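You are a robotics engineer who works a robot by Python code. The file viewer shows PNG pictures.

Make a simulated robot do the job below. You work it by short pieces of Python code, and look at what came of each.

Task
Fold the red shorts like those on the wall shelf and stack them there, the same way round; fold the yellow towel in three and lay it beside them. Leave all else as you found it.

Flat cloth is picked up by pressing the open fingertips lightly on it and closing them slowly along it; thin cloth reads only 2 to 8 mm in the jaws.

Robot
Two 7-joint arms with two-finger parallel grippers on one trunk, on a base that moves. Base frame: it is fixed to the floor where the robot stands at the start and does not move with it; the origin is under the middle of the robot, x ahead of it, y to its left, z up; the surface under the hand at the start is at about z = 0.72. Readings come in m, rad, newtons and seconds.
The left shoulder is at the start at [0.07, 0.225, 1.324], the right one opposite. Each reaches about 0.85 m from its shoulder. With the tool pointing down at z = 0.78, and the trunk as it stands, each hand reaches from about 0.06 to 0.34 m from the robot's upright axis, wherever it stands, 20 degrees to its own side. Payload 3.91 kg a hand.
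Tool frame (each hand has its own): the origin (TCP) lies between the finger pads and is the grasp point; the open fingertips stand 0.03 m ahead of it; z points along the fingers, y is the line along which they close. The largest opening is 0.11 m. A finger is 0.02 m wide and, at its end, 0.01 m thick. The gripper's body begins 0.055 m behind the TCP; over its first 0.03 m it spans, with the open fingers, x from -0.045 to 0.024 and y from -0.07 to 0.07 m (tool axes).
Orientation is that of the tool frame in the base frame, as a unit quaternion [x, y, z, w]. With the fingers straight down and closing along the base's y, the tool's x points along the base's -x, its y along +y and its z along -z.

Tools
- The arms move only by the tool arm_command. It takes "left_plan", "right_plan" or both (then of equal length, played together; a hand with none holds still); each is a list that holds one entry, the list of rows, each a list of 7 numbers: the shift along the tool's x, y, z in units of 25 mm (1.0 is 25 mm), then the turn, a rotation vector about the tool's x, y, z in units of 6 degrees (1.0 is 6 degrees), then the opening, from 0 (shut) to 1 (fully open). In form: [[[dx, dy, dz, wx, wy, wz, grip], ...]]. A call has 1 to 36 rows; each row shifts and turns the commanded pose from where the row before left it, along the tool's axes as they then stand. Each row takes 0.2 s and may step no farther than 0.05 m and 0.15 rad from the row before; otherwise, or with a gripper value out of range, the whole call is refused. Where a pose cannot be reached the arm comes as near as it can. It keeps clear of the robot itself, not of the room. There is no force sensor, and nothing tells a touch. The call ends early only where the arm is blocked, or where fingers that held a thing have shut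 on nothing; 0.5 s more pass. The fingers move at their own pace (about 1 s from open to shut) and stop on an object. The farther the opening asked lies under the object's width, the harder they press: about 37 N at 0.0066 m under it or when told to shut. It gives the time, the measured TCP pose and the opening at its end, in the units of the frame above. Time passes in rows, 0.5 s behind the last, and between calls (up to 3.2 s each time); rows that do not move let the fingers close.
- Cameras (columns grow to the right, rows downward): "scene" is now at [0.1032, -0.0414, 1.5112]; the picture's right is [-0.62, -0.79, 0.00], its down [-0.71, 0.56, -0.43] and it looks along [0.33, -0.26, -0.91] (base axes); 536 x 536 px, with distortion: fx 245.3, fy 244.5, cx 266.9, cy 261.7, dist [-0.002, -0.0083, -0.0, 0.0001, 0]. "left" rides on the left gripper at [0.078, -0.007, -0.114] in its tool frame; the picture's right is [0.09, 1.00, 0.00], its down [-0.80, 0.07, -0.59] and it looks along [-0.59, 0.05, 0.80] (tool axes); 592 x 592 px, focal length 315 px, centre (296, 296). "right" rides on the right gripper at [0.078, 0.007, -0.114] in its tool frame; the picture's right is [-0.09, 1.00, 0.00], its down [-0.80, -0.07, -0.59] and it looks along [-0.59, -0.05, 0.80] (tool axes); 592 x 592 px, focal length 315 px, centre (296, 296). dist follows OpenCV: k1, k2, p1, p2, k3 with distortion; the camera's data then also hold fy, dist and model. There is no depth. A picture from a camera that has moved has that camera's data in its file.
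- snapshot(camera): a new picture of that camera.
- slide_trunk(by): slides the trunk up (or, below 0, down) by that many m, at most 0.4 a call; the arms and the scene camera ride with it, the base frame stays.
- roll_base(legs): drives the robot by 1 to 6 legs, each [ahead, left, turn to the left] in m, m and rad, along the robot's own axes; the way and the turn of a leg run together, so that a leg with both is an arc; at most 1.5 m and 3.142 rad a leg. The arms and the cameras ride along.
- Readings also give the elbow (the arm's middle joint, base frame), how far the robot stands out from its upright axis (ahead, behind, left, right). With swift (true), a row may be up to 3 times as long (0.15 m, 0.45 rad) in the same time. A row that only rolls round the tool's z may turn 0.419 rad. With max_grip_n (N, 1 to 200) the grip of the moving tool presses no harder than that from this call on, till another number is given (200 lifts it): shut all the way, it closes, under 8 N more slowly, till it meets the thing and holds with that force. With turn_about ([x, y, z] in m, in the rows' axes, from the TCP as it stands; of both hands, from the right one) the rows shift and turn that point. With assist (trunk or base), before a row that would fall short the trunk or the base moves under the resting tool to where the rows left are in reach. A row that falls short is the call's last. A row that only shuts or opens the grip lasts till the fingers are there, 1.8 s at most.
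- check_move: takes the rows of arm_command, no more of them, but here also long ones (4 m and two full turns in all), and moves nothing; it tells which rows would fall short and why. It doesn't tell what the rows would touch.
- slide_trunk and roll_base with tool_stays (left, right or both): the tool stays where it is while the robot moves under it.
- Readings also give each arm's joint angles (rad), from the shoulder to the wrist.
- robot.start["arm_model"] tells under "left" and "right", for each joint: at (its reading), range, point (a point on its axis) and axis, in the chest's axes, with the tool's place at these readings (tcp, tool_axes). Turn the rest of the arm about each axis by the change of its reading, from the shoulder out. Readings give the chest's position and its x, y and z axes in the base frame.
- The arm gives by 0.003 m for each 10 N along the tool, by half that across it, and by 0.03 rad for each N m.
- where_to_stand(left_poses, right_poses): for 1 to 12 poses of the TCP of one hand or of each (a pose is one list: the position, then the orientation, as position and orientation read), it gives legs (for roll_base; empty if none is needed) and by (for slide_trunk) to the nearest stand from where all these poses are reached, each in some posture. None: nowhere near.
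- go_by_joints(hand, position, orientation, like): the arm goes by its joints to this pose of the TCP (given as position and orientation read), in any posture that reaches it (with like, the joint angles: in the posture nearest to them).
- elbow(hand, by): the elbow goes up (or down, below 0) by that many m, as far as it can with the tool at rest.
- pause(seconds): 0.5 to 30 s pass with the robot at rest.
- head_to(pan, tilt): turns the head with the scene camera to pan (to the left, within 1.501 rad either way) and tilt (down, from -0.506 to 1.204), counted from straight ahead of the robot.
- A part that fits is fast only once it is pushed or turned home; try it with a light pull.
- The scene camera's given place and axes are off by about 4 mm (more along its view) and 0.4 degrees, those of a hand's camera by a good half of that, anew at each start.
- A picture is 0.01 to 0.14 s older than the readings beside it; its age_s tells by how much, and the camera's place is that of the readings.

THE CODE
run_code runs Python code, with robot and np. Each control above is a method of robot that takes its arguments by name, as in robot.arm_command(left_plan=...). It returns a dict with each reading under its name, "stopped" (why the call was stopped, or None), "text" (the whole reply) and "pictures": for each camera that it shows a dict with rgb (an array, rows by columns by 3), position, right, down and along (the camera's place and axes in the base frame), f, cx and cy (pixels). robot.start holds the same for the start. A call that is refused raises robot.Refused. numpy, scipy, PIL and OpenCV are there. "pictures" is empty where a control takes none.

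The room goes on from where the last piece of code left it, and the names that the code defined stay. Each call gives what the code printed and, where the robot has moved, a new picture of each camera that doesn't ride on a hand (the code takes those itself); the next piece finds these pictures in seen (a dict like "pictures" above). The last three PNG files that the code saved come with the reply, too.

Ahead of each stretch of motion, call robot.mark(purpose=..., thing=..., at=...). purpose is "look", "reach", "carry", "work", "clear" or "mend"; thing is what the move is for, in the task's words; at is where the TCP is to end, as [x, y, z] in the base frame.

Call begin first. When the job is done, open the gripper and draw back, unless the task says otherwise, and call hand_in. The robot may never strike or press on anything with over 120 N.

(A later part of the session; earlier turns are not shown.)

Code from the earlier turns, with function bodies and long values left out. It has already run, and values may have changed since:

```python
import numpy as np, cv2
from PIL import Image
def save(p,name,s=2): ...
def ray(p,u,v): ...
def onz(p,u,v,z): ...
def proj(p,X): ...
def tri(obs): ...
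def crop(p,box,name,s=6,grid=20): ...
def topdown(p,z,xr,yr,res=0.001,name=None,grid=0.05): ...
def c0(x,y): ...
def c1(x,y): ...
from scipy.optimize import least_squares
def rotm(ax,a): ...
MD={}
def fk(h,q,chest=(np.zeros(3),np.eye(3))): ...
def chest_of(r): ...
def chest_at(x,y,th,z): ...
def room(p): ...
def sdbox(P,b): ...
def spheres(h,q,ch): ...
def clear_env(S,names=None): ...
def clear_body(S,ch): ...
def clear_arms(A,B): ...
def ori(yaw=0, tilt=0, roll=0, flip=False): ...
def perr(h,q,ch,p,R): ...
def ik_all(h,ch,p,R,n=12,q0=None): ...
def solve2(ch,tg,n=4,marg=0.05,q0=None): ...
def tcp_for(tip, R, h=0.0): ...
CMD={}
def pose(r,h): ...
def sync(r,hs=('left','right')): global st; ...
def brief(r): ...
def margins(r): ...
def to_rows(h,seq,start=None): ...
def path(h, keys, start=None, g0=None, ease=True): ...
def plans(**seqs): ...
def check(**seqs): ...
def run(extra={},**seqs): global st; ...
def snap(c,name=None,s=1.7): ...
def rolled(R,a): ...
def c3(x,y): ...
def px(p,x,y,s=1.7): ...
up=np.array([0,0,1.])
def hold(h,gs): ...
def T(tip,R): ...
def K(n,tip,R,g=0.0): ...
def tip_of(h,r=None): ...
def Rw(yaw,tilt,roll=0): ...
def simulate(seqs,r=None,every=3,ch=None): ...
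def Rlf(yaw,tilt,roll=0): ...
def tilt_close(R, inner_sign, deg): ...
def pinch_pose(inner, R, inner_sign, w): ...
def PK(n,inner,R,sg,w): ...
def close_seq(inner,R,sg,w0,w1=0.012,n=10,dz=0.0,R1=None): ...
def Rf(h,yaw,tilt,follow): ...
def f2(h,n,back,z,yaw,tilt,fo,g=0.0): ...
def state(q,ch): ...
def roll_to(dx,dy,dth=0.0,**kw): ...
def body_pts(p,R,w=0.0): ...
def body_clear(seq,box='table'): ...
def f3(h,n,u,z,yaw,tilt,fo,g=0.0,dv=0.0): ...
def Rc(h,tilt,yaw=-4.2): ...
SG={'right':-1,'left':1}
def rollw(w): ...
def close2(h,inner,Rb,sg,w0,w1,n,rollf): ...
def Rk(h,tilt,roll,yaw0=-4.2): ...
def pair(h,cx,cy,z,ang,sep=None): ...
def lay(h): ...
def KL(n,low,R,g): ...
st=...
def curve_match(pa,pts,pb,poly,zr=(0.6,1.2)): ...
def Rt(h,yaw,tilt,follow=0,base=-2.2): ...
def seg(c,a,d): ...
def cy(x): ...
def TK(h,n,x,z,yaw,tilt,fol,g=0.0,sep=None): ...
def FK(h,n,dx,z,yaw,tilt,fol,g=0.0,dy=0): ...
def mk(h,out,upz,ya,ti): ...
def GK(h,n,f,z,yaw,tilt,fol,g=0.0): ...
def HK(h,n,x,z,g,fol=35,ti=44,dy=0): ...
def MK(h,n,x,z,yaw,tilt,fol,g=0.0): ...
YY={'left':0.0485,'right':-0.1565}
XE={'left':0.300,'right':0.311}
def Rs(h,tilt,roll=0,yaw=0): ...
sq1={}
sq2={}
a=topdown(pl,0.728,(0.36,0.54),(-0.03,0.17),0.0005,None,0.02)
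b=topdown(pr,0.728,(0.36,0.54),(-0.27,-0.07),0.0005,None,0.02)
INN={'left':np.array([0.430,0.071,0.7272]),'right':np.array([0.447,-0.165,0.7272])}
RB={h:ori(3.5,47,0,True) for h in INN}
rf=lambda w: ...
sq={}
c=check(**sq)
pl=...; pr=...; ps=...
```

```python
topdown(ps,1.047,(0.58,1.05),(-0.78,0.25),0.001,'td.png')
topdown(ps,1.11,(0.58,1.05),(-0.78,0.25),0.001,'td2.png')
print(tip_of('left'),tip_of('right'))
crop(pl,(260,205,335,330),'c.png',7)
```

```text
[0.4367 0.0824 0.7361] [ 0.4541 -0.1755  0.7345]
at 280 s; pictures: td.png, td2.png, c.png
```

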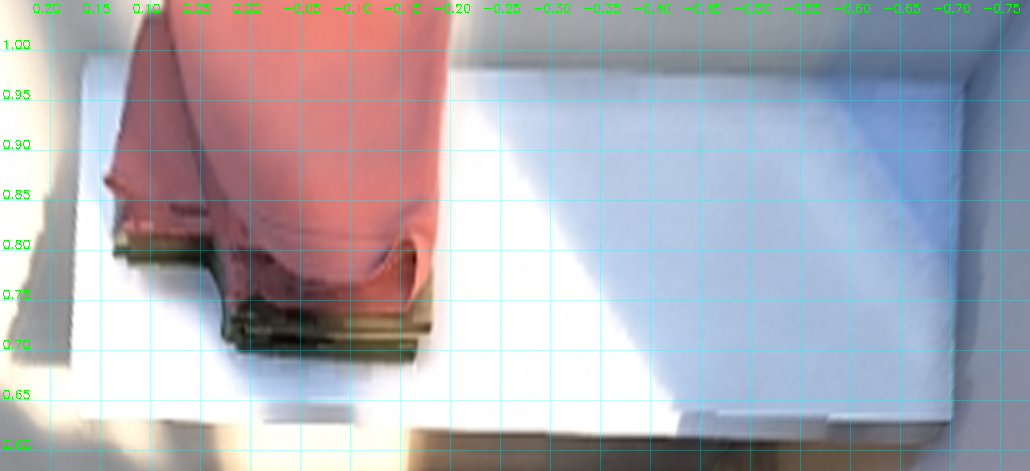

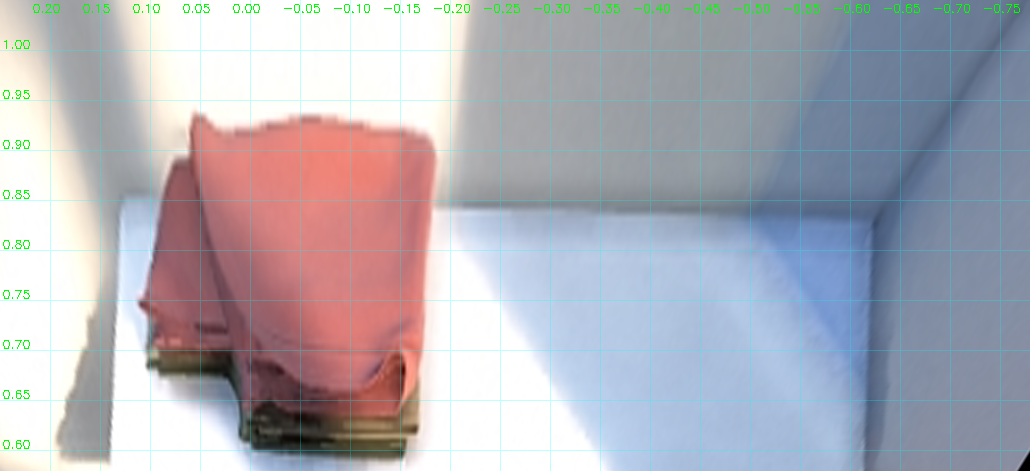

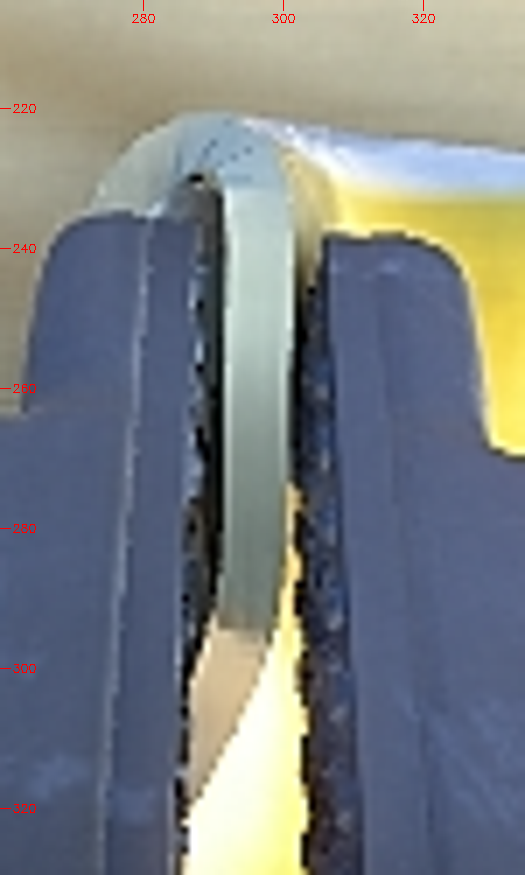

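```python
SEP2=0.258
def CK(h,n,cx,cy_,z,ang,tilt,roll,g=0.0,toe=0):
    return K(n,pair(h,cx,cy_,z,ang,SEP2),tilt_close(ori(ang+toe,tilt,0,True),SG[h],roll),g)
sqL={h:path(h,[CK(h,4,0.438,-0.047,0.785,3.9,46,8),CK(h,9,0.435,-0.06,0.90,4,46,4),CK(h,16,0.475,-0.14,1.06,5,50,2),CK(h,23,0.545,-0.235,1.155,5.8,54,0)]) for h in('left','right')}
q=simulate(sqL,every=4); print(q)
c=check(**sqL)
def after_roll(q,bx,by,th,cz=1.28):
    ch=chest_at(bx,by,np.radians(th),cz); out={}
    for h in q:
        S,p,R,pts=spheres(h,q[h],ch); out[h]=(p,R)
        print('  ',h,(p+0.03*R[:,2]).round(3),'elbow',pts[3].round(3),{k:round(float(v.min()),3) for k,v in clear_env(S).items() if v.min()<0.1})
    return ch,out
for b in [(-0.02,-0.17,-8),(0.075,-0.175,-8)]:
    print(b); ch,stt=after_roll(q,*b)
rr=dict(st); rr['left_joint angles']=q['left']; rr['right_joint angles']=q['right']
sqF={h:path(h,[CK(h,6,0.80,-0.40,1.12,-2.2,53,-2),CK(h,12,0.875,-0.403,1.064,-2.2,48,-4)],start=stt[h]) for h in q}
q2=simulate(sqF,r=rr,every=3,ch=ch); print(q2)
```

```text
4 l e0.000 {} r e0.000 {} arms 0.119
8 l e0.000 {} r e0.000 {} arms 0.111
12 l e0.000 {} r e0.000 {} arms 0.103
16 l e0.000 {} r e0.000 {} arms 0.100
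20 l e0.000 {} r e0.000 {} arms 0.097
23 l e0.000 {} r e0.000 {} arms 0.096
{'left': array([ 0.8726,  0.0381, -0.7129,  1.6936, -0.6506, -1.6998, -1.7208]), 'right': array([ 0.7675,  0.7806, -0.2437,  1.8126, -1.3105, -0.7795, -1.4818])}
every row is in reach
(-0.02, -0.17, -8)
   left [ 0.596 -0.275  1.156] elbow [0.318 0.008 1.099] {}
   right [ 0.587 -0.533  1.156] elbow [ 0.151 -0.631  1.139] {'rwall': -0.012}
(0.075, -0.175, -8)
   left [ 0.691 -0.28   1.156] elbow [0.413 0.003 1.099] {'stack': 0.096}
   right [ 0.682 -0.538  1.156] elbow [ 0.246 -0.636  1.139] {'rwall': -0.013}
3 l e0.000 {'stack': 0.063} r e0.000 {'rwall': 0.005} arms 0.094
6 l e0.000 {'stack': 0.037} r e0.000 {'rwall': 0.03} arms 0.092
9 l e0.000 {'stack': 0.017} r e0.000 {'rwall': 0.061} arms 0.089
12 l e0.000 {'shelf': 0.049, 'stack': 0.007} r e0.000 {'shelf': 0.049} arms 0.087
{'left': array([ 1.2531, -0.0717, -0.9094,  0.6722, -0.4287, -1.0514, -1.8954]), 'right': array([ 1.1737,  0.3802, -0.6694,  0.8022, -0.7103, -0.6931, -2.1559])}
at 280 s; pictures: scene
```

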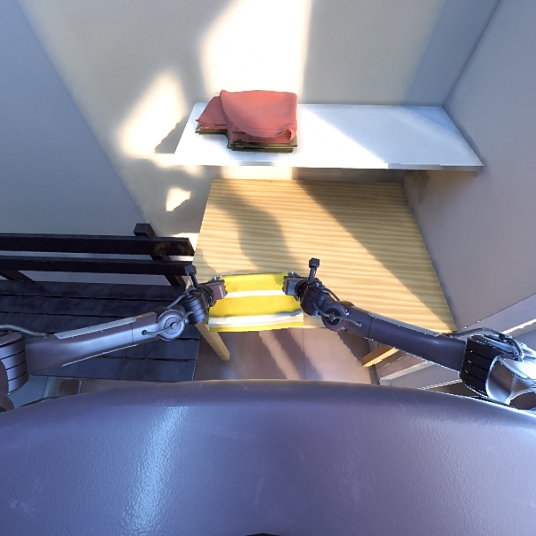

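```python
robot.mark(purpose='carry',thing='yellow towel',at=[float(v) for v in sqL['right'][-1][0]])
r=run(**sqL)
ps=snap('scene','s.png'); pl=snap('left','l.png'); pr=snap('right','r.png')
q={h:np.array(st[h+'_joint angles']) for h in('left','right')}
for b in [(-0.02,-0.17,-8),(0.075,-0.175,-8)]:
    print(b); ch,stt=after_roll(q,*b,cz=st['chest position'][2])
```

```text
t 284.6 stopped None base [-0.0933, -0.0919, 0.001] chest z 1.2799 out [0.66, 0.26, 0.29, 0.54]
  left [ 0.5111 -0.1109  1.1725] z [ 0.8   0.08 -0.59] y [ 0.1  -0.99 -0.  ] w 0.0067 q [ 0.86 -0.03 -0.61  1.68 -0.94 -1.74 -1.53] el [0.215, 0.115, 1.096] err [ 3.3 -1.8 -0.1]
  right [ 0.534  -0.37    1.1724] z [ 0.8   0.08 -0.59] y [ 0.1  -1.   -0.01] w 0.0043 q [ 0.86  0.92 -0.41  1.86 -1.25 -0.68 -1.36] el [0.131, -0.55, 1.171] err [ 0.1 -4.2 -0.2]
(-0.02, -0.17, -8)
   left [ 0.593 -0.271  1.16 ] elbow [ 0.313 -0.009  1.097] {}
   right [ 0.58  -0.532  1.161] elbow [ 0.137 -0.656  1.173] {'rwall': -0.037}
(0.075, -0.175, -8)
   left [ 0.688 -0.276  1.16 ] elbow [ 0.408 -0.014  1.097] {'stack': 0.099}
   right [ 0.675 -0.537  1.161] elbow [ 0.232 -0.661  1.173] {'rwall': -0.038}
at 286 s; pictures: scene, s.png, l.png, r.png
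```

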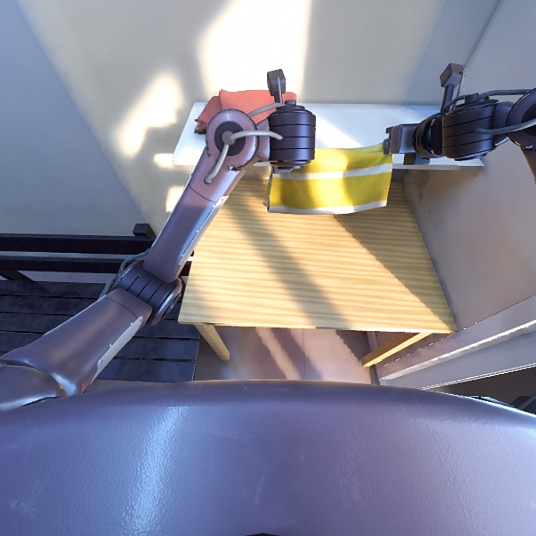

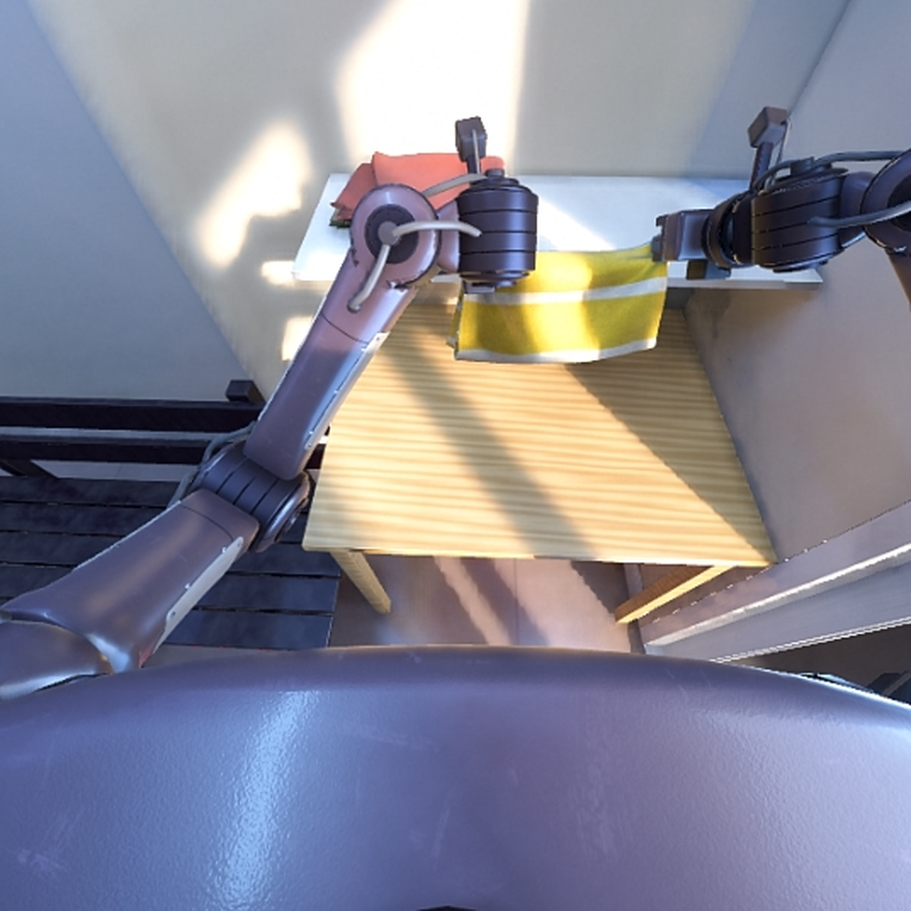

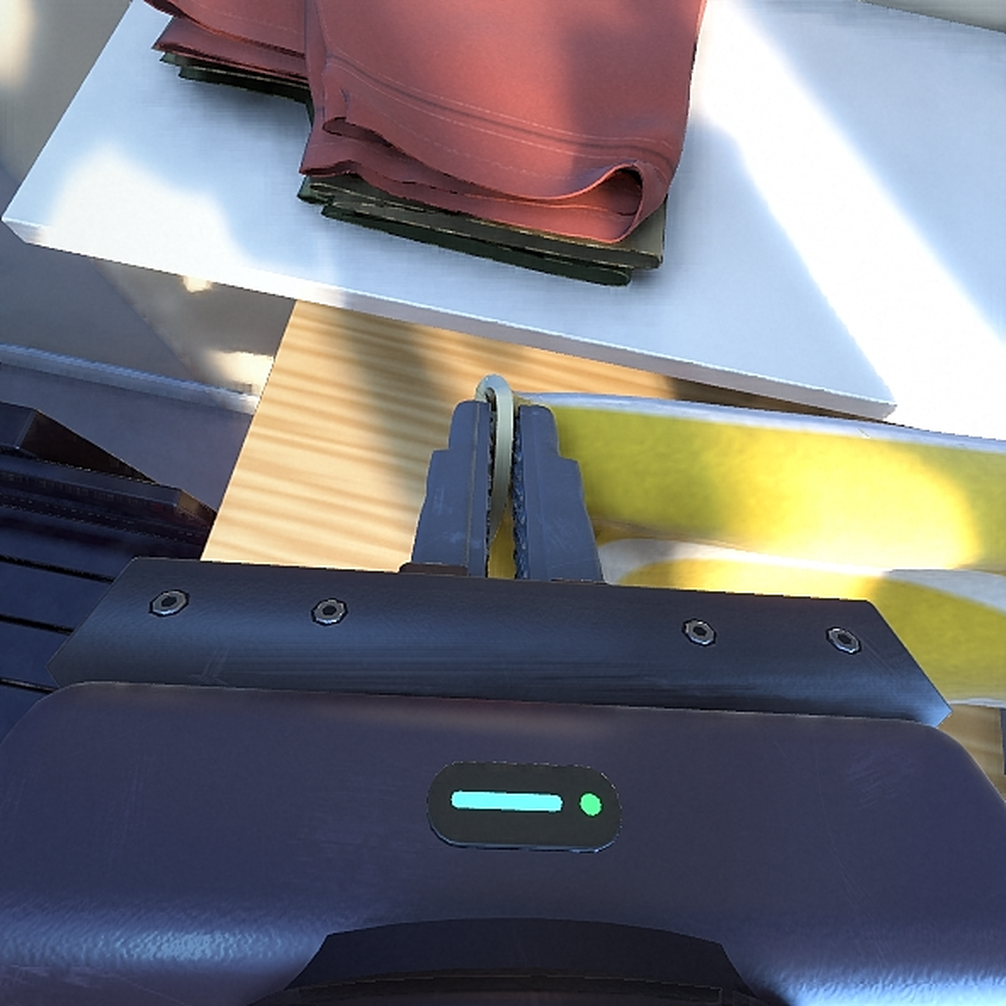

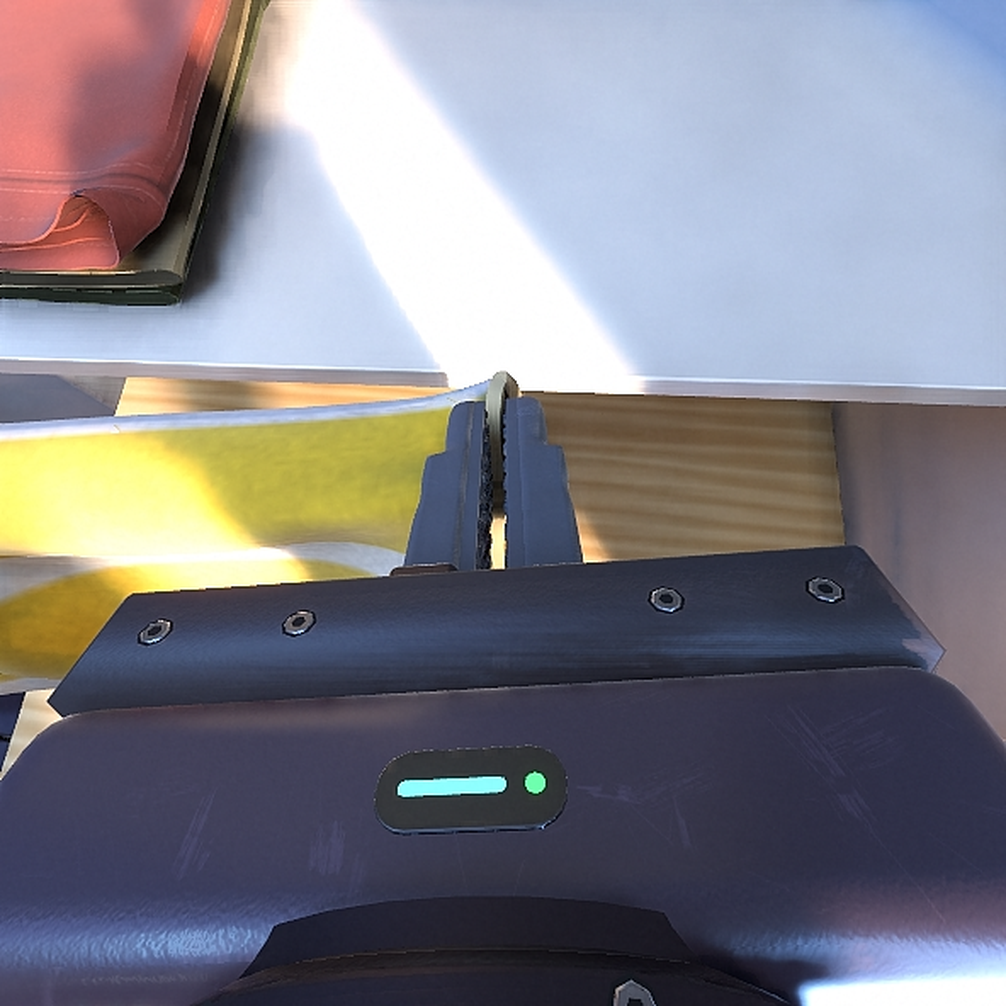

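```python
crop(pr,(235,205,345,345),'c.png',7); crop(ps,(250,125,410,225),'c2.png',6); crop(pl,(250,205,360,345),'c3.png',7)
print(tip_of('left'),tip_of('right'),np.linalg.norm(tip_of('left')-tip_of('right')))
```

```text
[ 0.5351 -0.1084  1.1547] [ 0.5581 -0.3675  1.1547] 0.26014096016076305
at 286 s; pictures: c.png, c2.png, c3.png
```

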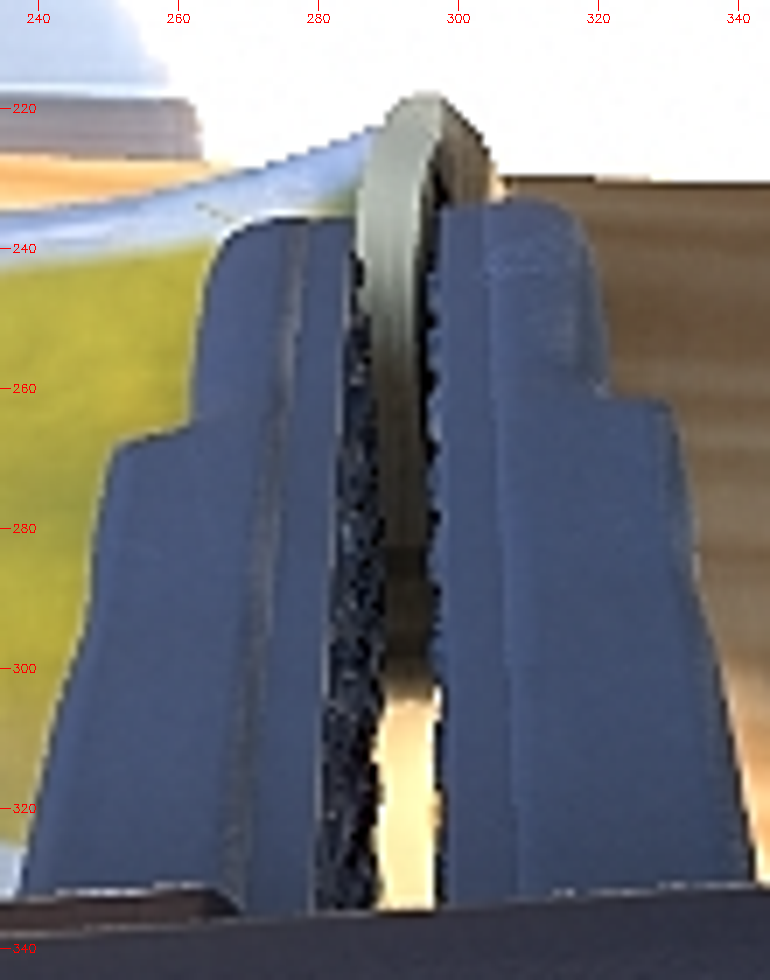

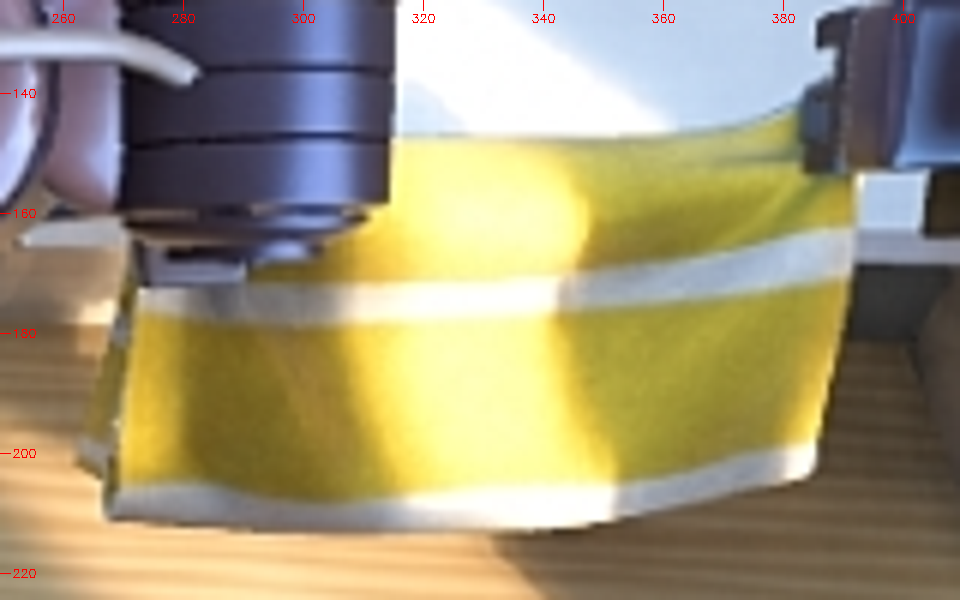

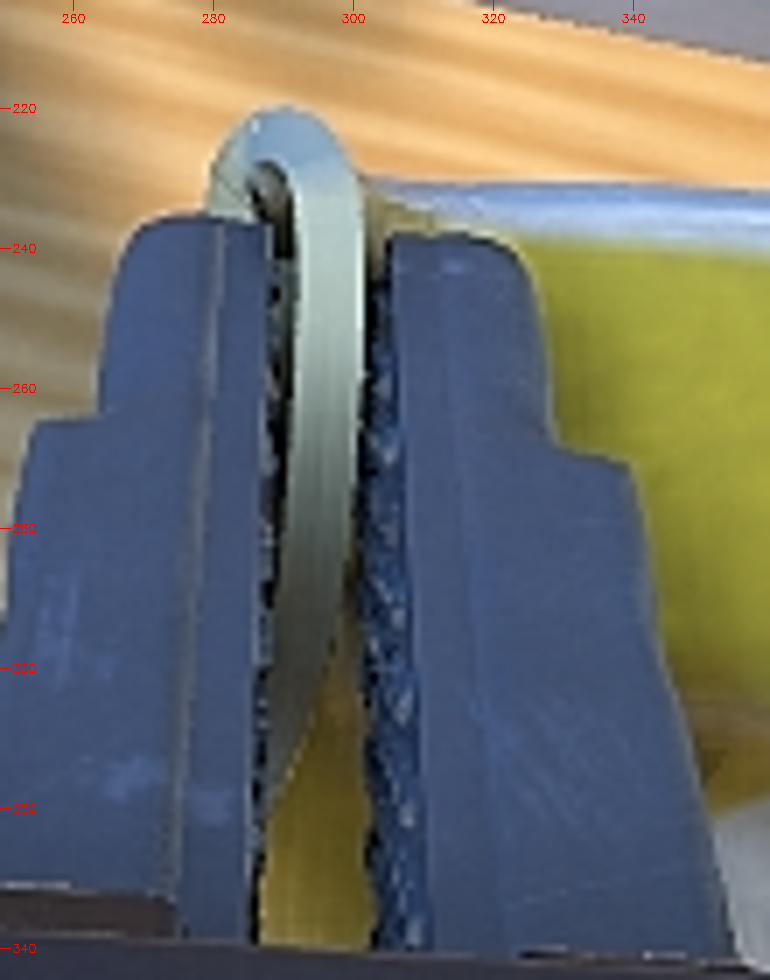

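```python
ch0=chest_of(st); h='right'; p,R=pose(st,h); lo,hi=MD[h]['rng'].T
def swivel(h,q0,ch,p,R,ez):
    lo,hi=MD[h]['rng'].T
    return least_squares(lambda x:np.r_[perr(h,x,ch,p,R),0.2*(fk(h,x,ch)[2][3][2]-ez)],np.clip(q0,lo+1e-3,hi-1e-3),bounds=(lo,hi)).x
qq=q['right']
for ez in (1.12,1.09,1.07,1.06,1.05):
    qq=swivel('right',qq,ch0,p,R,ez); print(ez,qq.round(2),fk(h,qq,ch0)[2][3].round(3))
    for b in [(0.075,-0.17,-8),(0.085,-0.135,-12)]:
        after_roll({'right':qq},*b)
```

```text
1.12 [ 0.73  0.69 -0.13  1.81 -1.39 -0.84 -1.51] [ 0.15  -0.505  1.12 ]
   right [ 0.678 -0.534  1.158] elbow [ 0.255 -0.614  1.122] {'rwall': 0.009}
   right [ 0.662 -0.541  1.158] elbow [ 0.234 -0.59   1.122] {'rwall': 0.032}
1.09 [ 0.7   0.55  0.    1.8  -1.47 -0.95 -1.59] [ 0.159 -0.473  1.097]
   right [ 0.679 -0.534  1.158] elbow [ 0.268 -0.584  1.099] {'rwall': 0.04}
   right [ 0.662 -0.541  1.158] elbow [ 0.249 -0.561  1.099] {'rwall': 0.062}
1.07 [ 0.68  0.51  0.04  1.8  -1.47 -0.98 -1.63] [ 0.159 -0.463  1.09 ]
   right [ 0.679 -0.535  1.157] elbow [ 0.27  -0.574  1.092] {'rwall': 0.049}
   right [ 0.662 -0.541  1.157] elbow [ 0.251 -0.552  1.092] {'rwall': 0.063}
1.06 [ 0.67  0.49  0.06  1.8  -1.47 -0.99 -1.66] [ 0.159 -0.458  1.086]
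   right [ 0.679 -0.535  1.157] elbow [ 0.271 -0.569  1.088] {'rwall': 0.054}
   right [ 0.663 -0.541  1.157] elbow [ 0.253 -0.547  1.088] {'rwall': 0.063}
1.05 [ 0.66  0.47  0.08  1.8  -1.47 -1.01 -1.68] [ 0.16  -0.452  1.082]
   right [ 0.68  -0.535  1.157] elbow [ 0.272 -0.563  1.084] {'rwall': 0.054}
   right [ 0.663 -0.541  1.157] elbow [ 0.254 -0.541  1.084] {'rwall': 0.062}
at 286 s; pictures: none, as the robot has not moved
```

```python
B=(0.085,-0.105,-15)
q_={'left':q['left'],'right':swivel('right',q['right'],ch0,p,R,1.105)}
print(q_['right'].round(2))
ch,stt=after_roll(q_,*B)
rr=dict(st); rr['left_joint angles']=q_['left']; rr['right_joint angles']=q_['right']
TOE={'left':2,'right':-6}
def lay(h,start=None):
    return path(h,[CK(h,5,0.725,-0.408,1.14,-4,55,0,toe=TOE[h]*0.6),CK(h,10,0.805,-0.408,1.11,-2.2,54,-2,toe=TOE[h]),CK(h,16,0.865,-0.408,1.070,-2.2,50,-4,toe=TOE[h])],start=start)
sqF={h:lay(h,stt[h]) for h in q}
q2=simulate(sqF,r=rr,every=2,ch=ch); print(q2)
qq=q_['right']
for i in (1,3,5,7,9,12,15):
    P_,R_,_=sqF['right'][i]; out=[]
    for ez in (1.13,1.17,1.22):
        qq=swivel('right',qq,ch,P_,R_,ez); S=spheres('right',qq,ch)[0]; out.append(round(float(clear_env(S)['rwall'].min()),3))
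    print(i+1,out)
```

```text
[ 0.71  0.6  -0.04  1.8  -1.45 -0.91 -1.56]
   left [ 0.681 -0.28   1.16 ] elbow [0.435 0.014 1.097] {'stack': 0.098}
   right [ 0.64  -0.54   1.158] elbow [ 0.222 -0.549  1.107] {'rwall': 0.073}
2 l e0.000 {} r e0.000 {} arms 0.097
4 l e0.000 {} r e0.000 {} arms 0.092
6 l e0.000 {'stack': 0.058} r e0.000 {} arms 0.087
8 l e0.000 {'stack': 0.042} r e0.000 {} arms 0.082
10 l e0.000 {'stack': 0.032} r e0.000 {} arms 0.078
12 l e0.000 {'stack': 0.024} r e0.000 {} arms 0.076
14 l e0.000 {'shelf': 0.06, 'stack': 0.019} r e0.000 {'shelf': 0.06} arms 0.075
16 l e0.000 {'shelf': 0.052, 'stack': 0.016} r e0.000 {'shelf': 0.052} arms 0.074
{'left': array([ 1.3125, -0.0526, -1.0439,  0.6753, -0.5569, -1.1137, -1.5796]), 'right': array([ 1.1936,  0.2598, -0.5747,  0.6687, -0.5746, -0.7014, -2.3602])}
2 [0.051, 0.02, -0.002]
4 [0.058, 0.028, 0.005]
6 [0.072, 0.04, 0.017]
8 [0.095, 0.065, 0.041]
10 [0.101, 0.093, 0.069]
13 [0.104, 0.104, 0.104]
16 [0.106, 0.105, 0.105]
at 286 s; pictures: none, as the robot has not moved
```

```python
robot.mark(purpose='carry',thing='yellow towel',at=[0.62,-0.535,1.175])
r=robot.elbow(hand='right',by=-0.065); sync(r); brief(r)
q={h:np.array(st[h+'_joint angles']) for h in('left','right')}
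ch,stt=after_roll(q,*B,cz=st['chest position'][2])
S=spheres('right',q['right'],ch)[0]
if clear_env(S)['rwall'].min()>0.05:
    r=robot.roll_base(legs=[[0.177,0.008,float(np.radians(-15))]]); sync(r); brief(r)
    print(tip_of('left'),tip_of('right'))
    ps=snap('scene','s.png'); pl=snap('left','l.png'); pr=snap('right','r.png')
```

```text
t 286.9 stopped None base [-0.0933, -0.0918, 0.001] chest z 1.28 out [0.66, 0.26, 0.29, 0.47]
  left [ 0.511  -0.1097  1.1717] z [ 0.8   0.08 -0.59] y [ 0.1  -0.99  0.  ] w 0.0067 q [ 0.86 -0.02 -0.61  1.68 -0.94 -1.74 -1.53] el [0.215, 0.115, 1.096] err [0. 0. 0.]
  right [ 0.5337 -0.3693  1.1714] z [ 0.8   0.08 -0.59] y [ 0.1  -1.   -0.01] w 0.0043 q [ 0.71  0.6  -0.04  1.82 -1.47 -0.92 -1.54] el [0.154, -0.485, 1.105] err [0. 0. 0.]
   left [ 0.681 -0.28   1.16 ] elbow [0.434 0.015 1.096] {'stack': 0.097}
   right [ 0.636 -0.537  1.16 ] elbow [ 0.221 -0.55   1.107] {'rwall': 0.072}
t 289.0 stopped None base [0.0875, -0.108, -0.265] chest z 1.28 out [0.65, 0.26, 0.29, 0.47]
  left [ 0.6602 -0.2813  1.1734] z [ 0.8  -0.13 -0.59] y [-0.16 -0.99  0.  ] w 0.0067 q [ 0.85 -0.03 -0.61  1.68 -0.94 -1.74 -1.53] el [0.436, 0.012, 1.095] err [0. 0. 0.]
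  right [ 0.6149 -0.5375  1.1736] z [ 0.8  -0.13 -0.59] y [-0.16 -0.99 -0.  ] w 0.0043 q [ 0.71  0.61 -0.05  1.82 -1.47 -0.91 -1.53] el [0.221, -0.552, 1.106] err [0. 0. 0.]
[ 0.6841 -0.2852  1.1557] [ 0.6389 -0.5414  1.156 ]
at 290 s; pictures: scene, s.png, l.png, r.png
```

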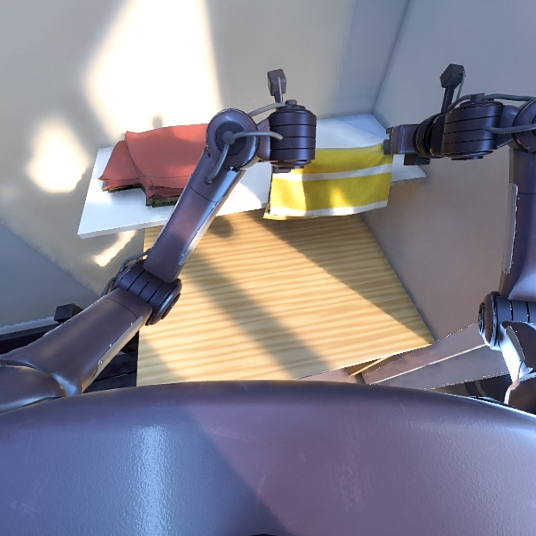

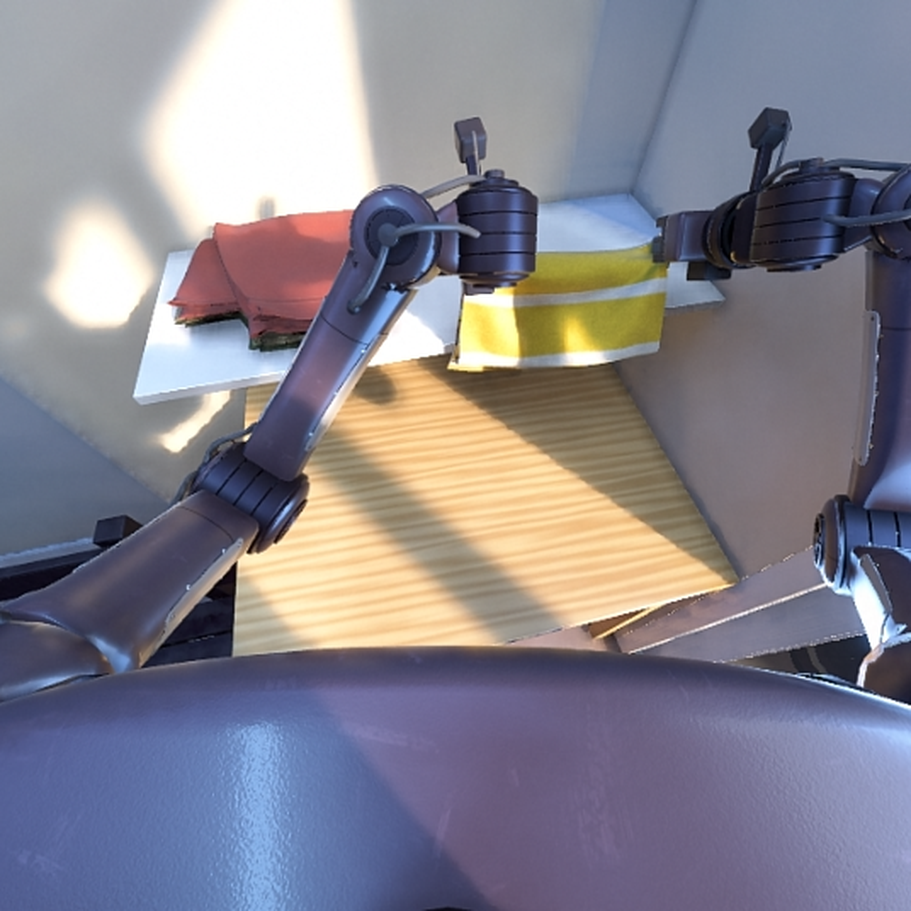

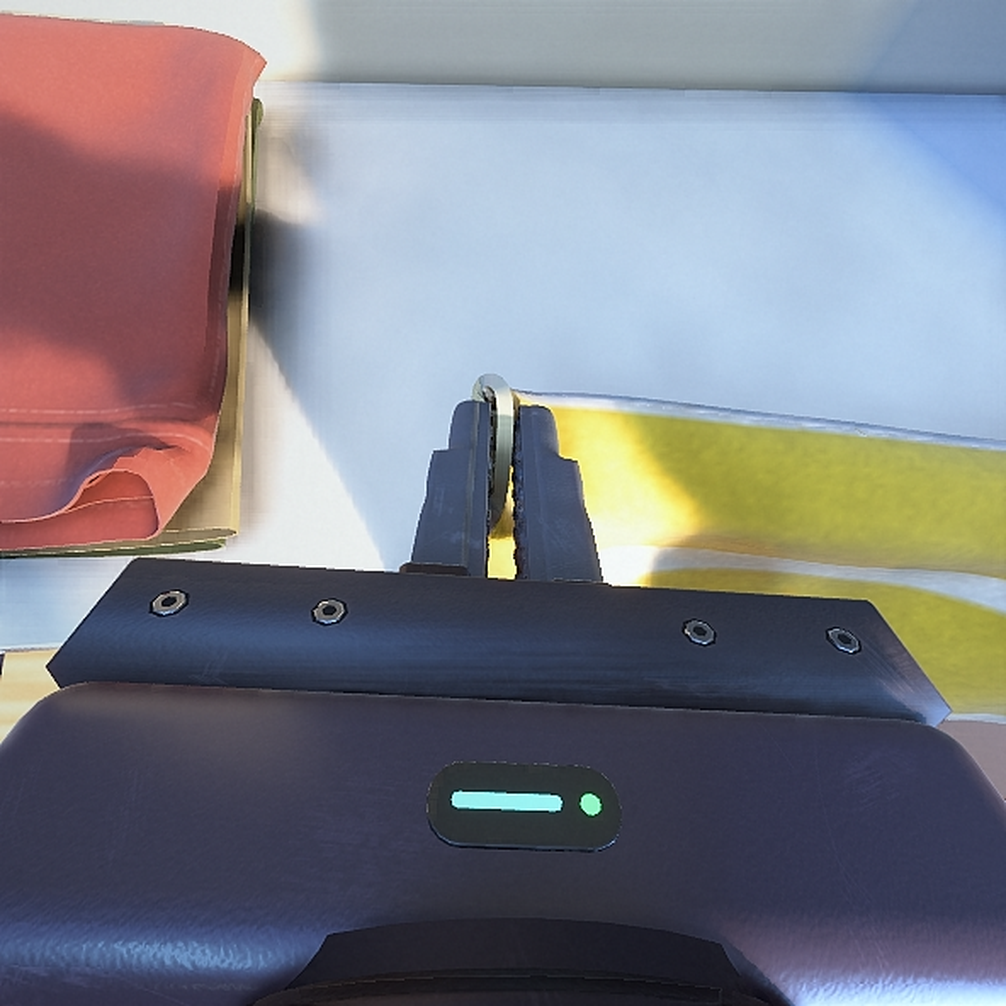

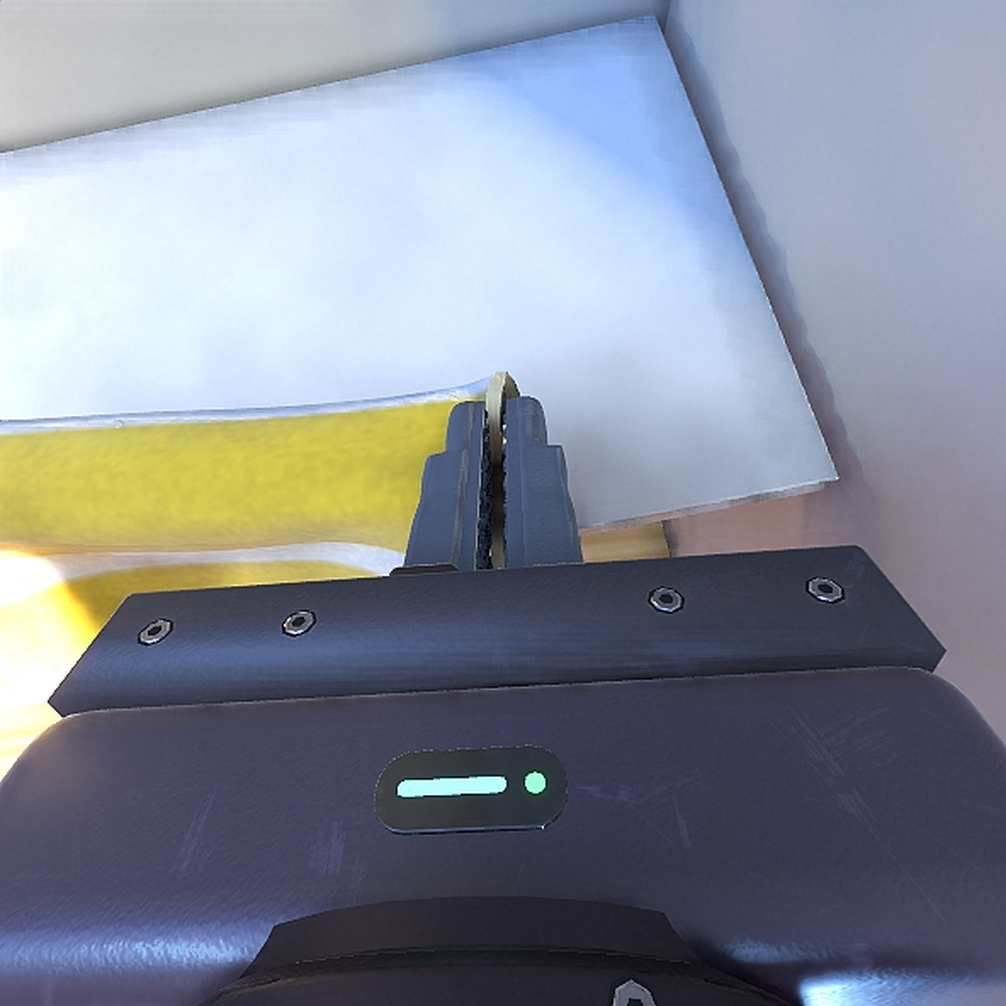

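```python
print('stack edge',onz(*px(pl,238,535),1.08).round(3),onz(*px(pl,262,108),1.08).round(3))
print('shelf corner',tri([px(pr,837,479),px(ps,724,298)]),tri([px(pr,655,14),px(ps,634,193)]))
SEP2=0.256
def lay(h,start=None):
    return path(h,[CK(h,5,0.722,-0.411,1.138,-4.5,55,0,toe=TOE[h]*0.5),CK(h,10,0.805,-0.409,1.108,-2.2,53,-2,toe=TOE[h]),CK(h,17,0.868,-0.409,1.071,-2.2,48,-4,toe=TOE[h])],start=start)
sq={h:lay(h) for h in('left','right')}
simulate(sq,every=3); print(body_clear(sq['left'],'stack')[-5:],body_clear(sq['left'],'shelf')[-3:])
c=check(**sq)
if 'every row is in reach' in c['text']:
    robot.mark(purpose='carry',thing='yellow towel',at=[float(v) for v in sq['right'][-1][0]])
    r=run(**sq)
    print(tip_of('left'),tip_of('right'))
    ps=snap('scene','s.png'); pl=snap('left','l.png'); pr=snap('right','r.png')
```

```text
stack edge [ 0.681 -0.182  1.08 ] [ 0.919 -0.187  1.08 ]
shelf corner (array([ 0.6252, -0.694 ,  1.0498]), [0.000856047602089293, 0.0008560476020892455]) (array([ 0.9284, -0.6939,  1.0678]), [0.0026892230353351507, 0.0026892230353353485])
3 l e0.000 {} r e0.000 {} arms 0.093
6 l e0.000 {'stack': 0.059} r e0.000 {} arms 0.087
9 l e0.000 {'stack': 0.038} r e0.000 {} arms 0.078
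12 l e0.000 {'stack': 0.027} r e0.000 {} arms 0.075
15 l e0.000 {'shelf': 0.062, 'stack': 0.022} r e0.000 {'shelf': 0.062} arms 0.073
17 l e0.000 {'shelf': 0.056, 'stack': 0.02} r e0.000 {'shelf': 0.056} arms 0.072
[0.023, 0.022, 0.022, 0.022, 0.022] [0.025, 0.021, 0.018]
every row is in reach
t 294.0 stopped None base [0.0879, -0.1081, -0.267] chest z 1.28 out [0.87, 0.26, 0.29, 0.36]
  left [ 0.8536 -0.2845  1.091 ] z [ 0.74  0.05 -0.67] y [-0.   -1.   -0.07] w 0.0065 q [ 1.34 -0.07 -1.    0.64 -0.61 -1.12 -1.57] el [0.486, -0.02, 1.221] err [ 3.  -2.1 -0. ]
  right [ 0.8434 -0.5342  1.0905] z [ 0.73 -0.15 -0.67] y [-0.14 -0.99  0.07] w 0.0043 q [ 1.25  0.25 -0.61  0.63 -0.63 -0.71 -2.31] el [0.352, -0.477, 1.202] err [ 2.2 -1.9 -0.5]
[ 0.8759 -0.2831  1.071 ] [ 0.8652 -0.5388  1.0704]
at 294 s; pictures: scene, s.png, l.png, r.png
```

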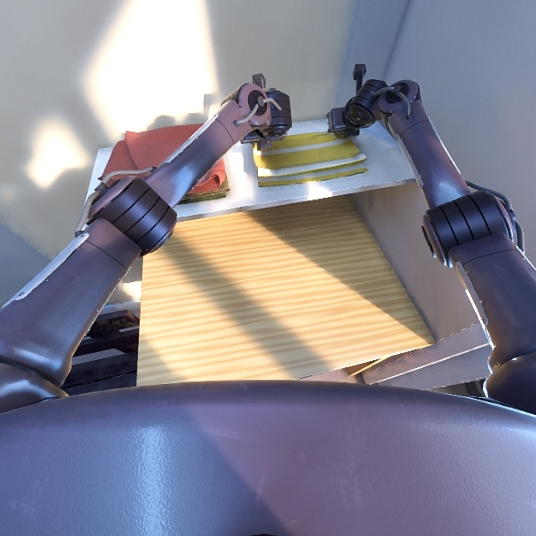

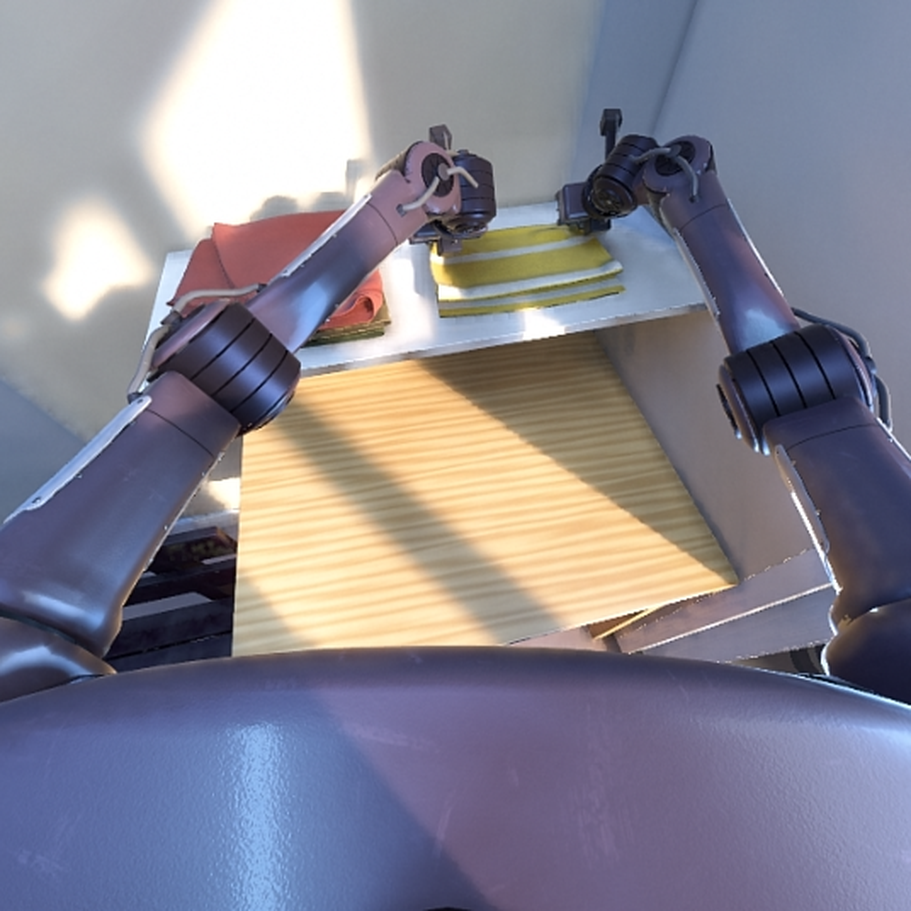

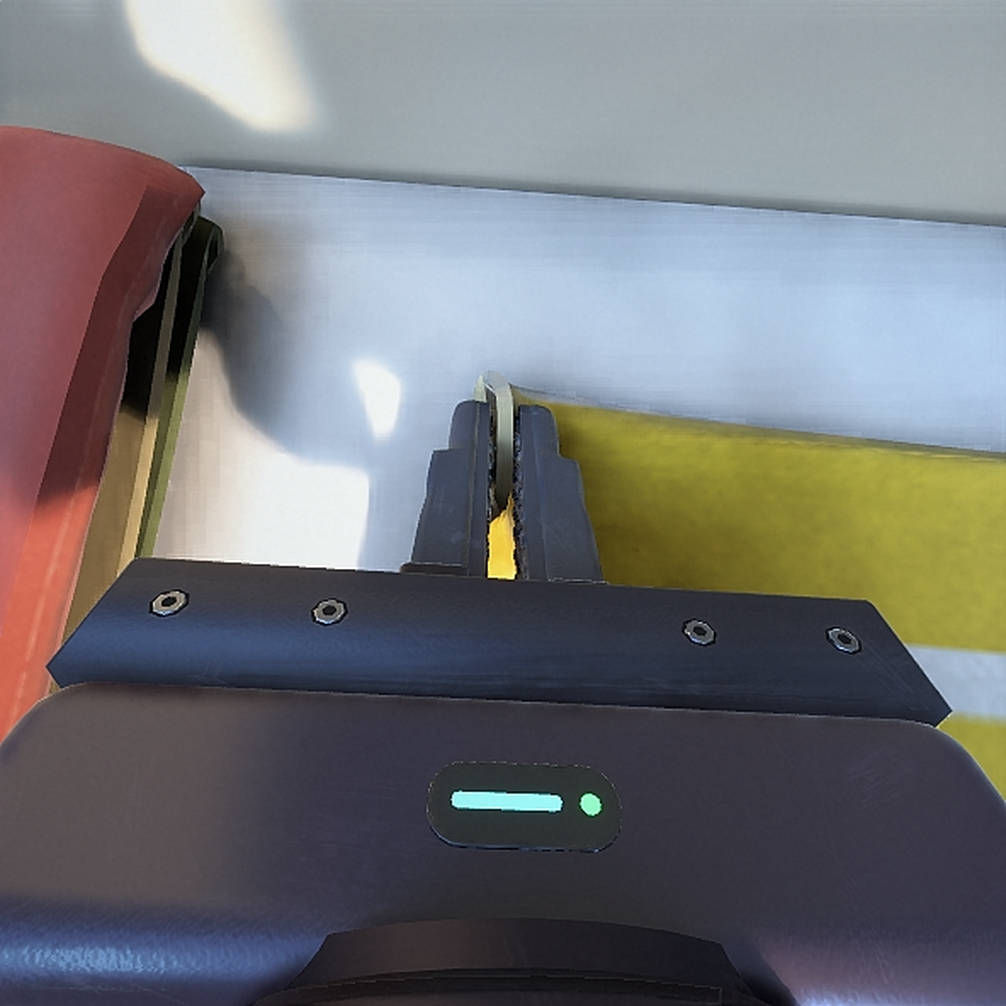

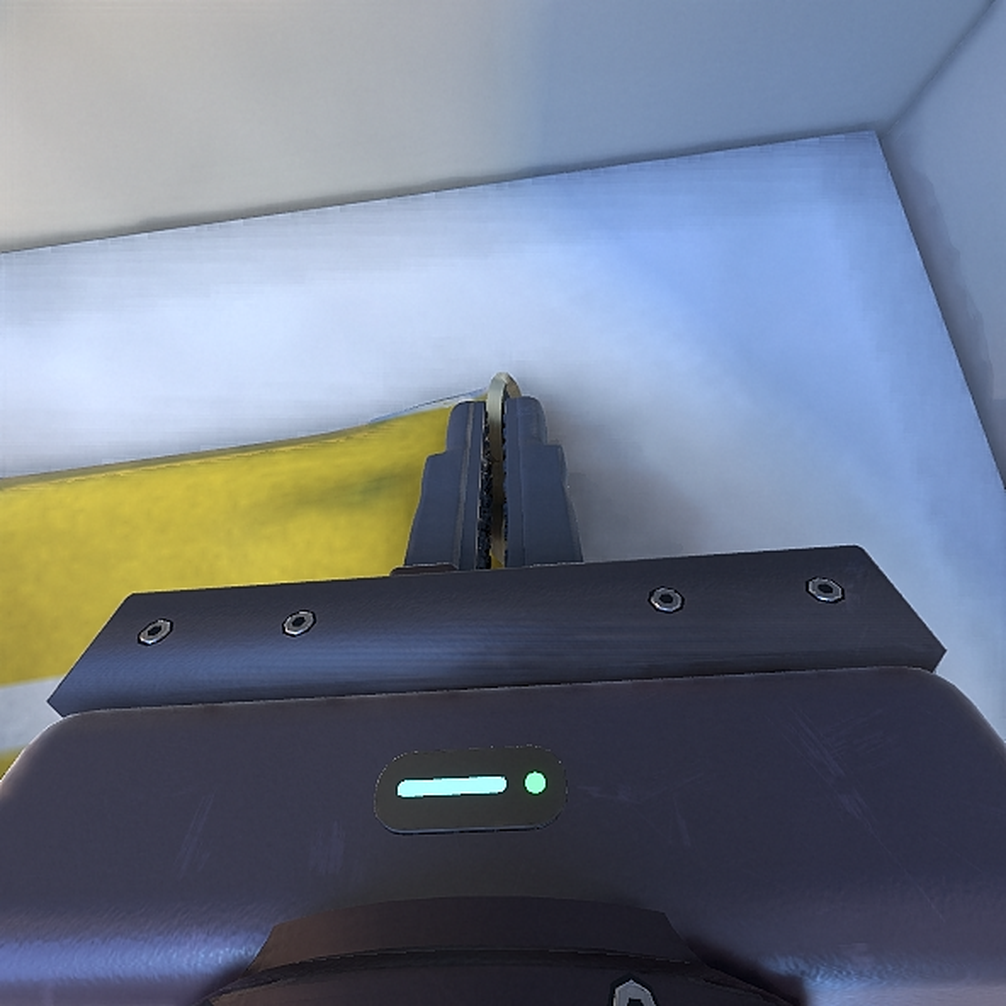

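```python
crop(ps,(245,120,380,200),'c.png',7)
topdown(ps,1.052,(0.60,0.98),(-0.66,-0.12),0.0006,'td.png');
```

```text
at 294 s; pictures: c.png, td.png
```

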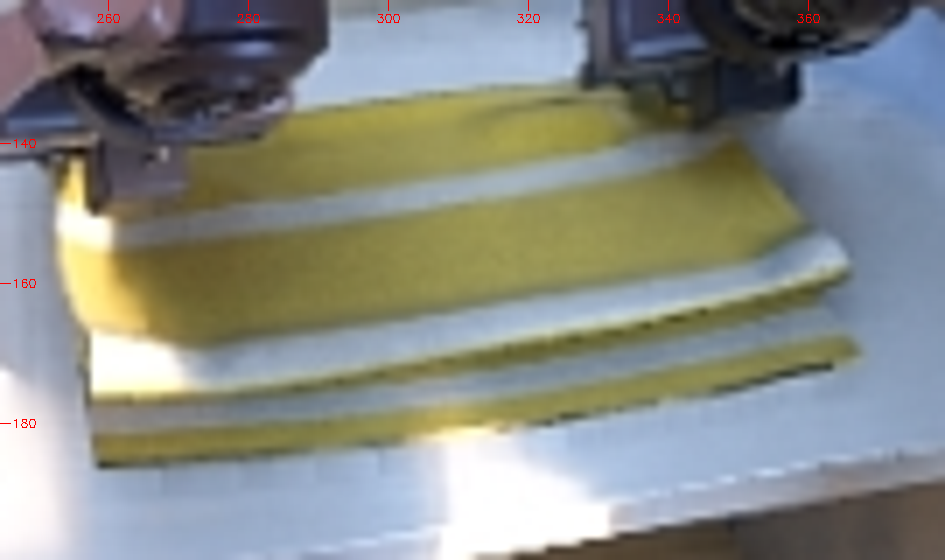

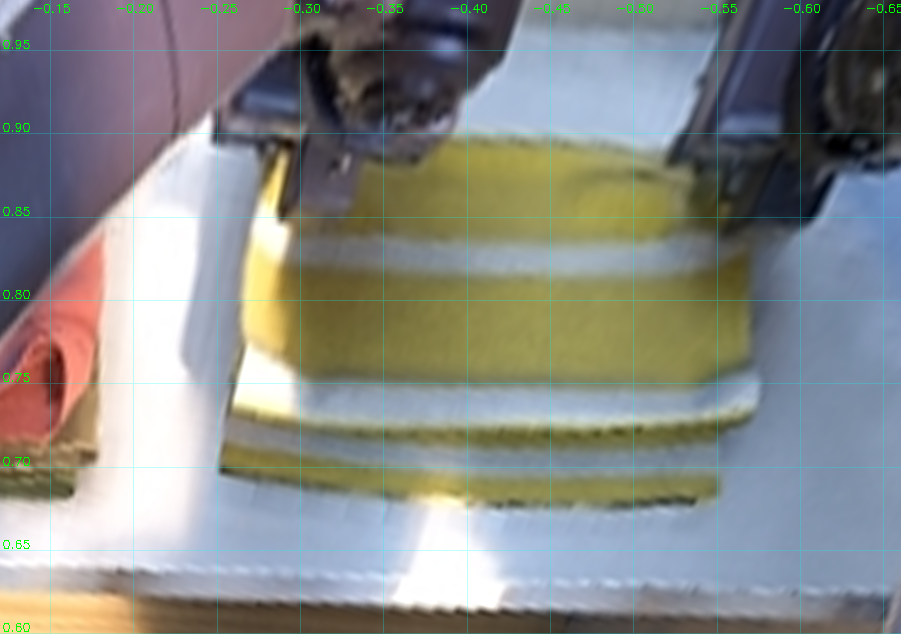

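```python
sq={}
for h in('left','right'):
    s=1 if h=='left' else -1; t=tip_of(h); t=CMD[h][0]+0.03*CMD[h][1][:,2]
    def RK_(roll,tilt=48): return tilt_close(ori(-2.2+TOE[h],tilt,0,True),SG[h],roll)
    k=[K(1,t+np.array([0,0,-0.002]),RK_(-5),0.25),
       K(5,t+np.array([0,s*0.011,-0.001]),RK_(-10),0.27),
       K(9,t+np.array([-0.003,s*0.028,0.002]),RK_(-16),0.28)]
    sq[h]=path(h,k,ease=False)
    sq[h]+=path(h,[K(4,t+np.array([-0.012,s*0.031,0.04]),RK_(-12,46),0.34),K(10,t+np.array([-0.05,s*0.022,0.105]),RK_(-4,42),0.5)],start=sq[h][-1][:2],g0=0.28)
simulate(sq,every=3); print(body_clear(sq['left'],'stack'),body_clear(sq['left'],'shelf'))
c=check(**sq)
```

```text
3 l e0.000 {'shelf': 0.051, 'stack': 0.02} r e0.000 {'shelf': 0.051} arms 0.072
6 l e0.000 {'shelf': 0.049, 'stack': 0.017} r e0.000 {'shelf': 0.049} arms 0.085
9 l e0.000 {'shelf': 0.046, 'stack': 0.014} r e0.000 {'shelf': 0.046} arms 0.096
12 l e0.000 {'stack': 0.029} r e0.000 {} arms 0.112
15 l e0.000 {'stack': 0.065} r e0.000 {} arms 0.118
18 l e0.000 {} r e0.000 {} arms 0.117
19 l e0.000 {} r e0.000 {} arms 0.116
[0.023, 0.022, 0.02, 0.018, 0.015, 0.012, 0.009, 0.006, 0.002, 0.001, 0.008, 0.017, 0.028, 0.027, 0.03, 0.037, 0.045, 0.053, 0.06] [0.015, 0.014, 0.014, 0.014, 0.013, 0.013, 0.013, 0.014, 0.014, 0.02, 0.028, 0.037, 0.05, 0.064, 0.078, 0.092, 0.104, 0.113, 0.122]
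every row is in reach
at 294 s; pictures: scene
```

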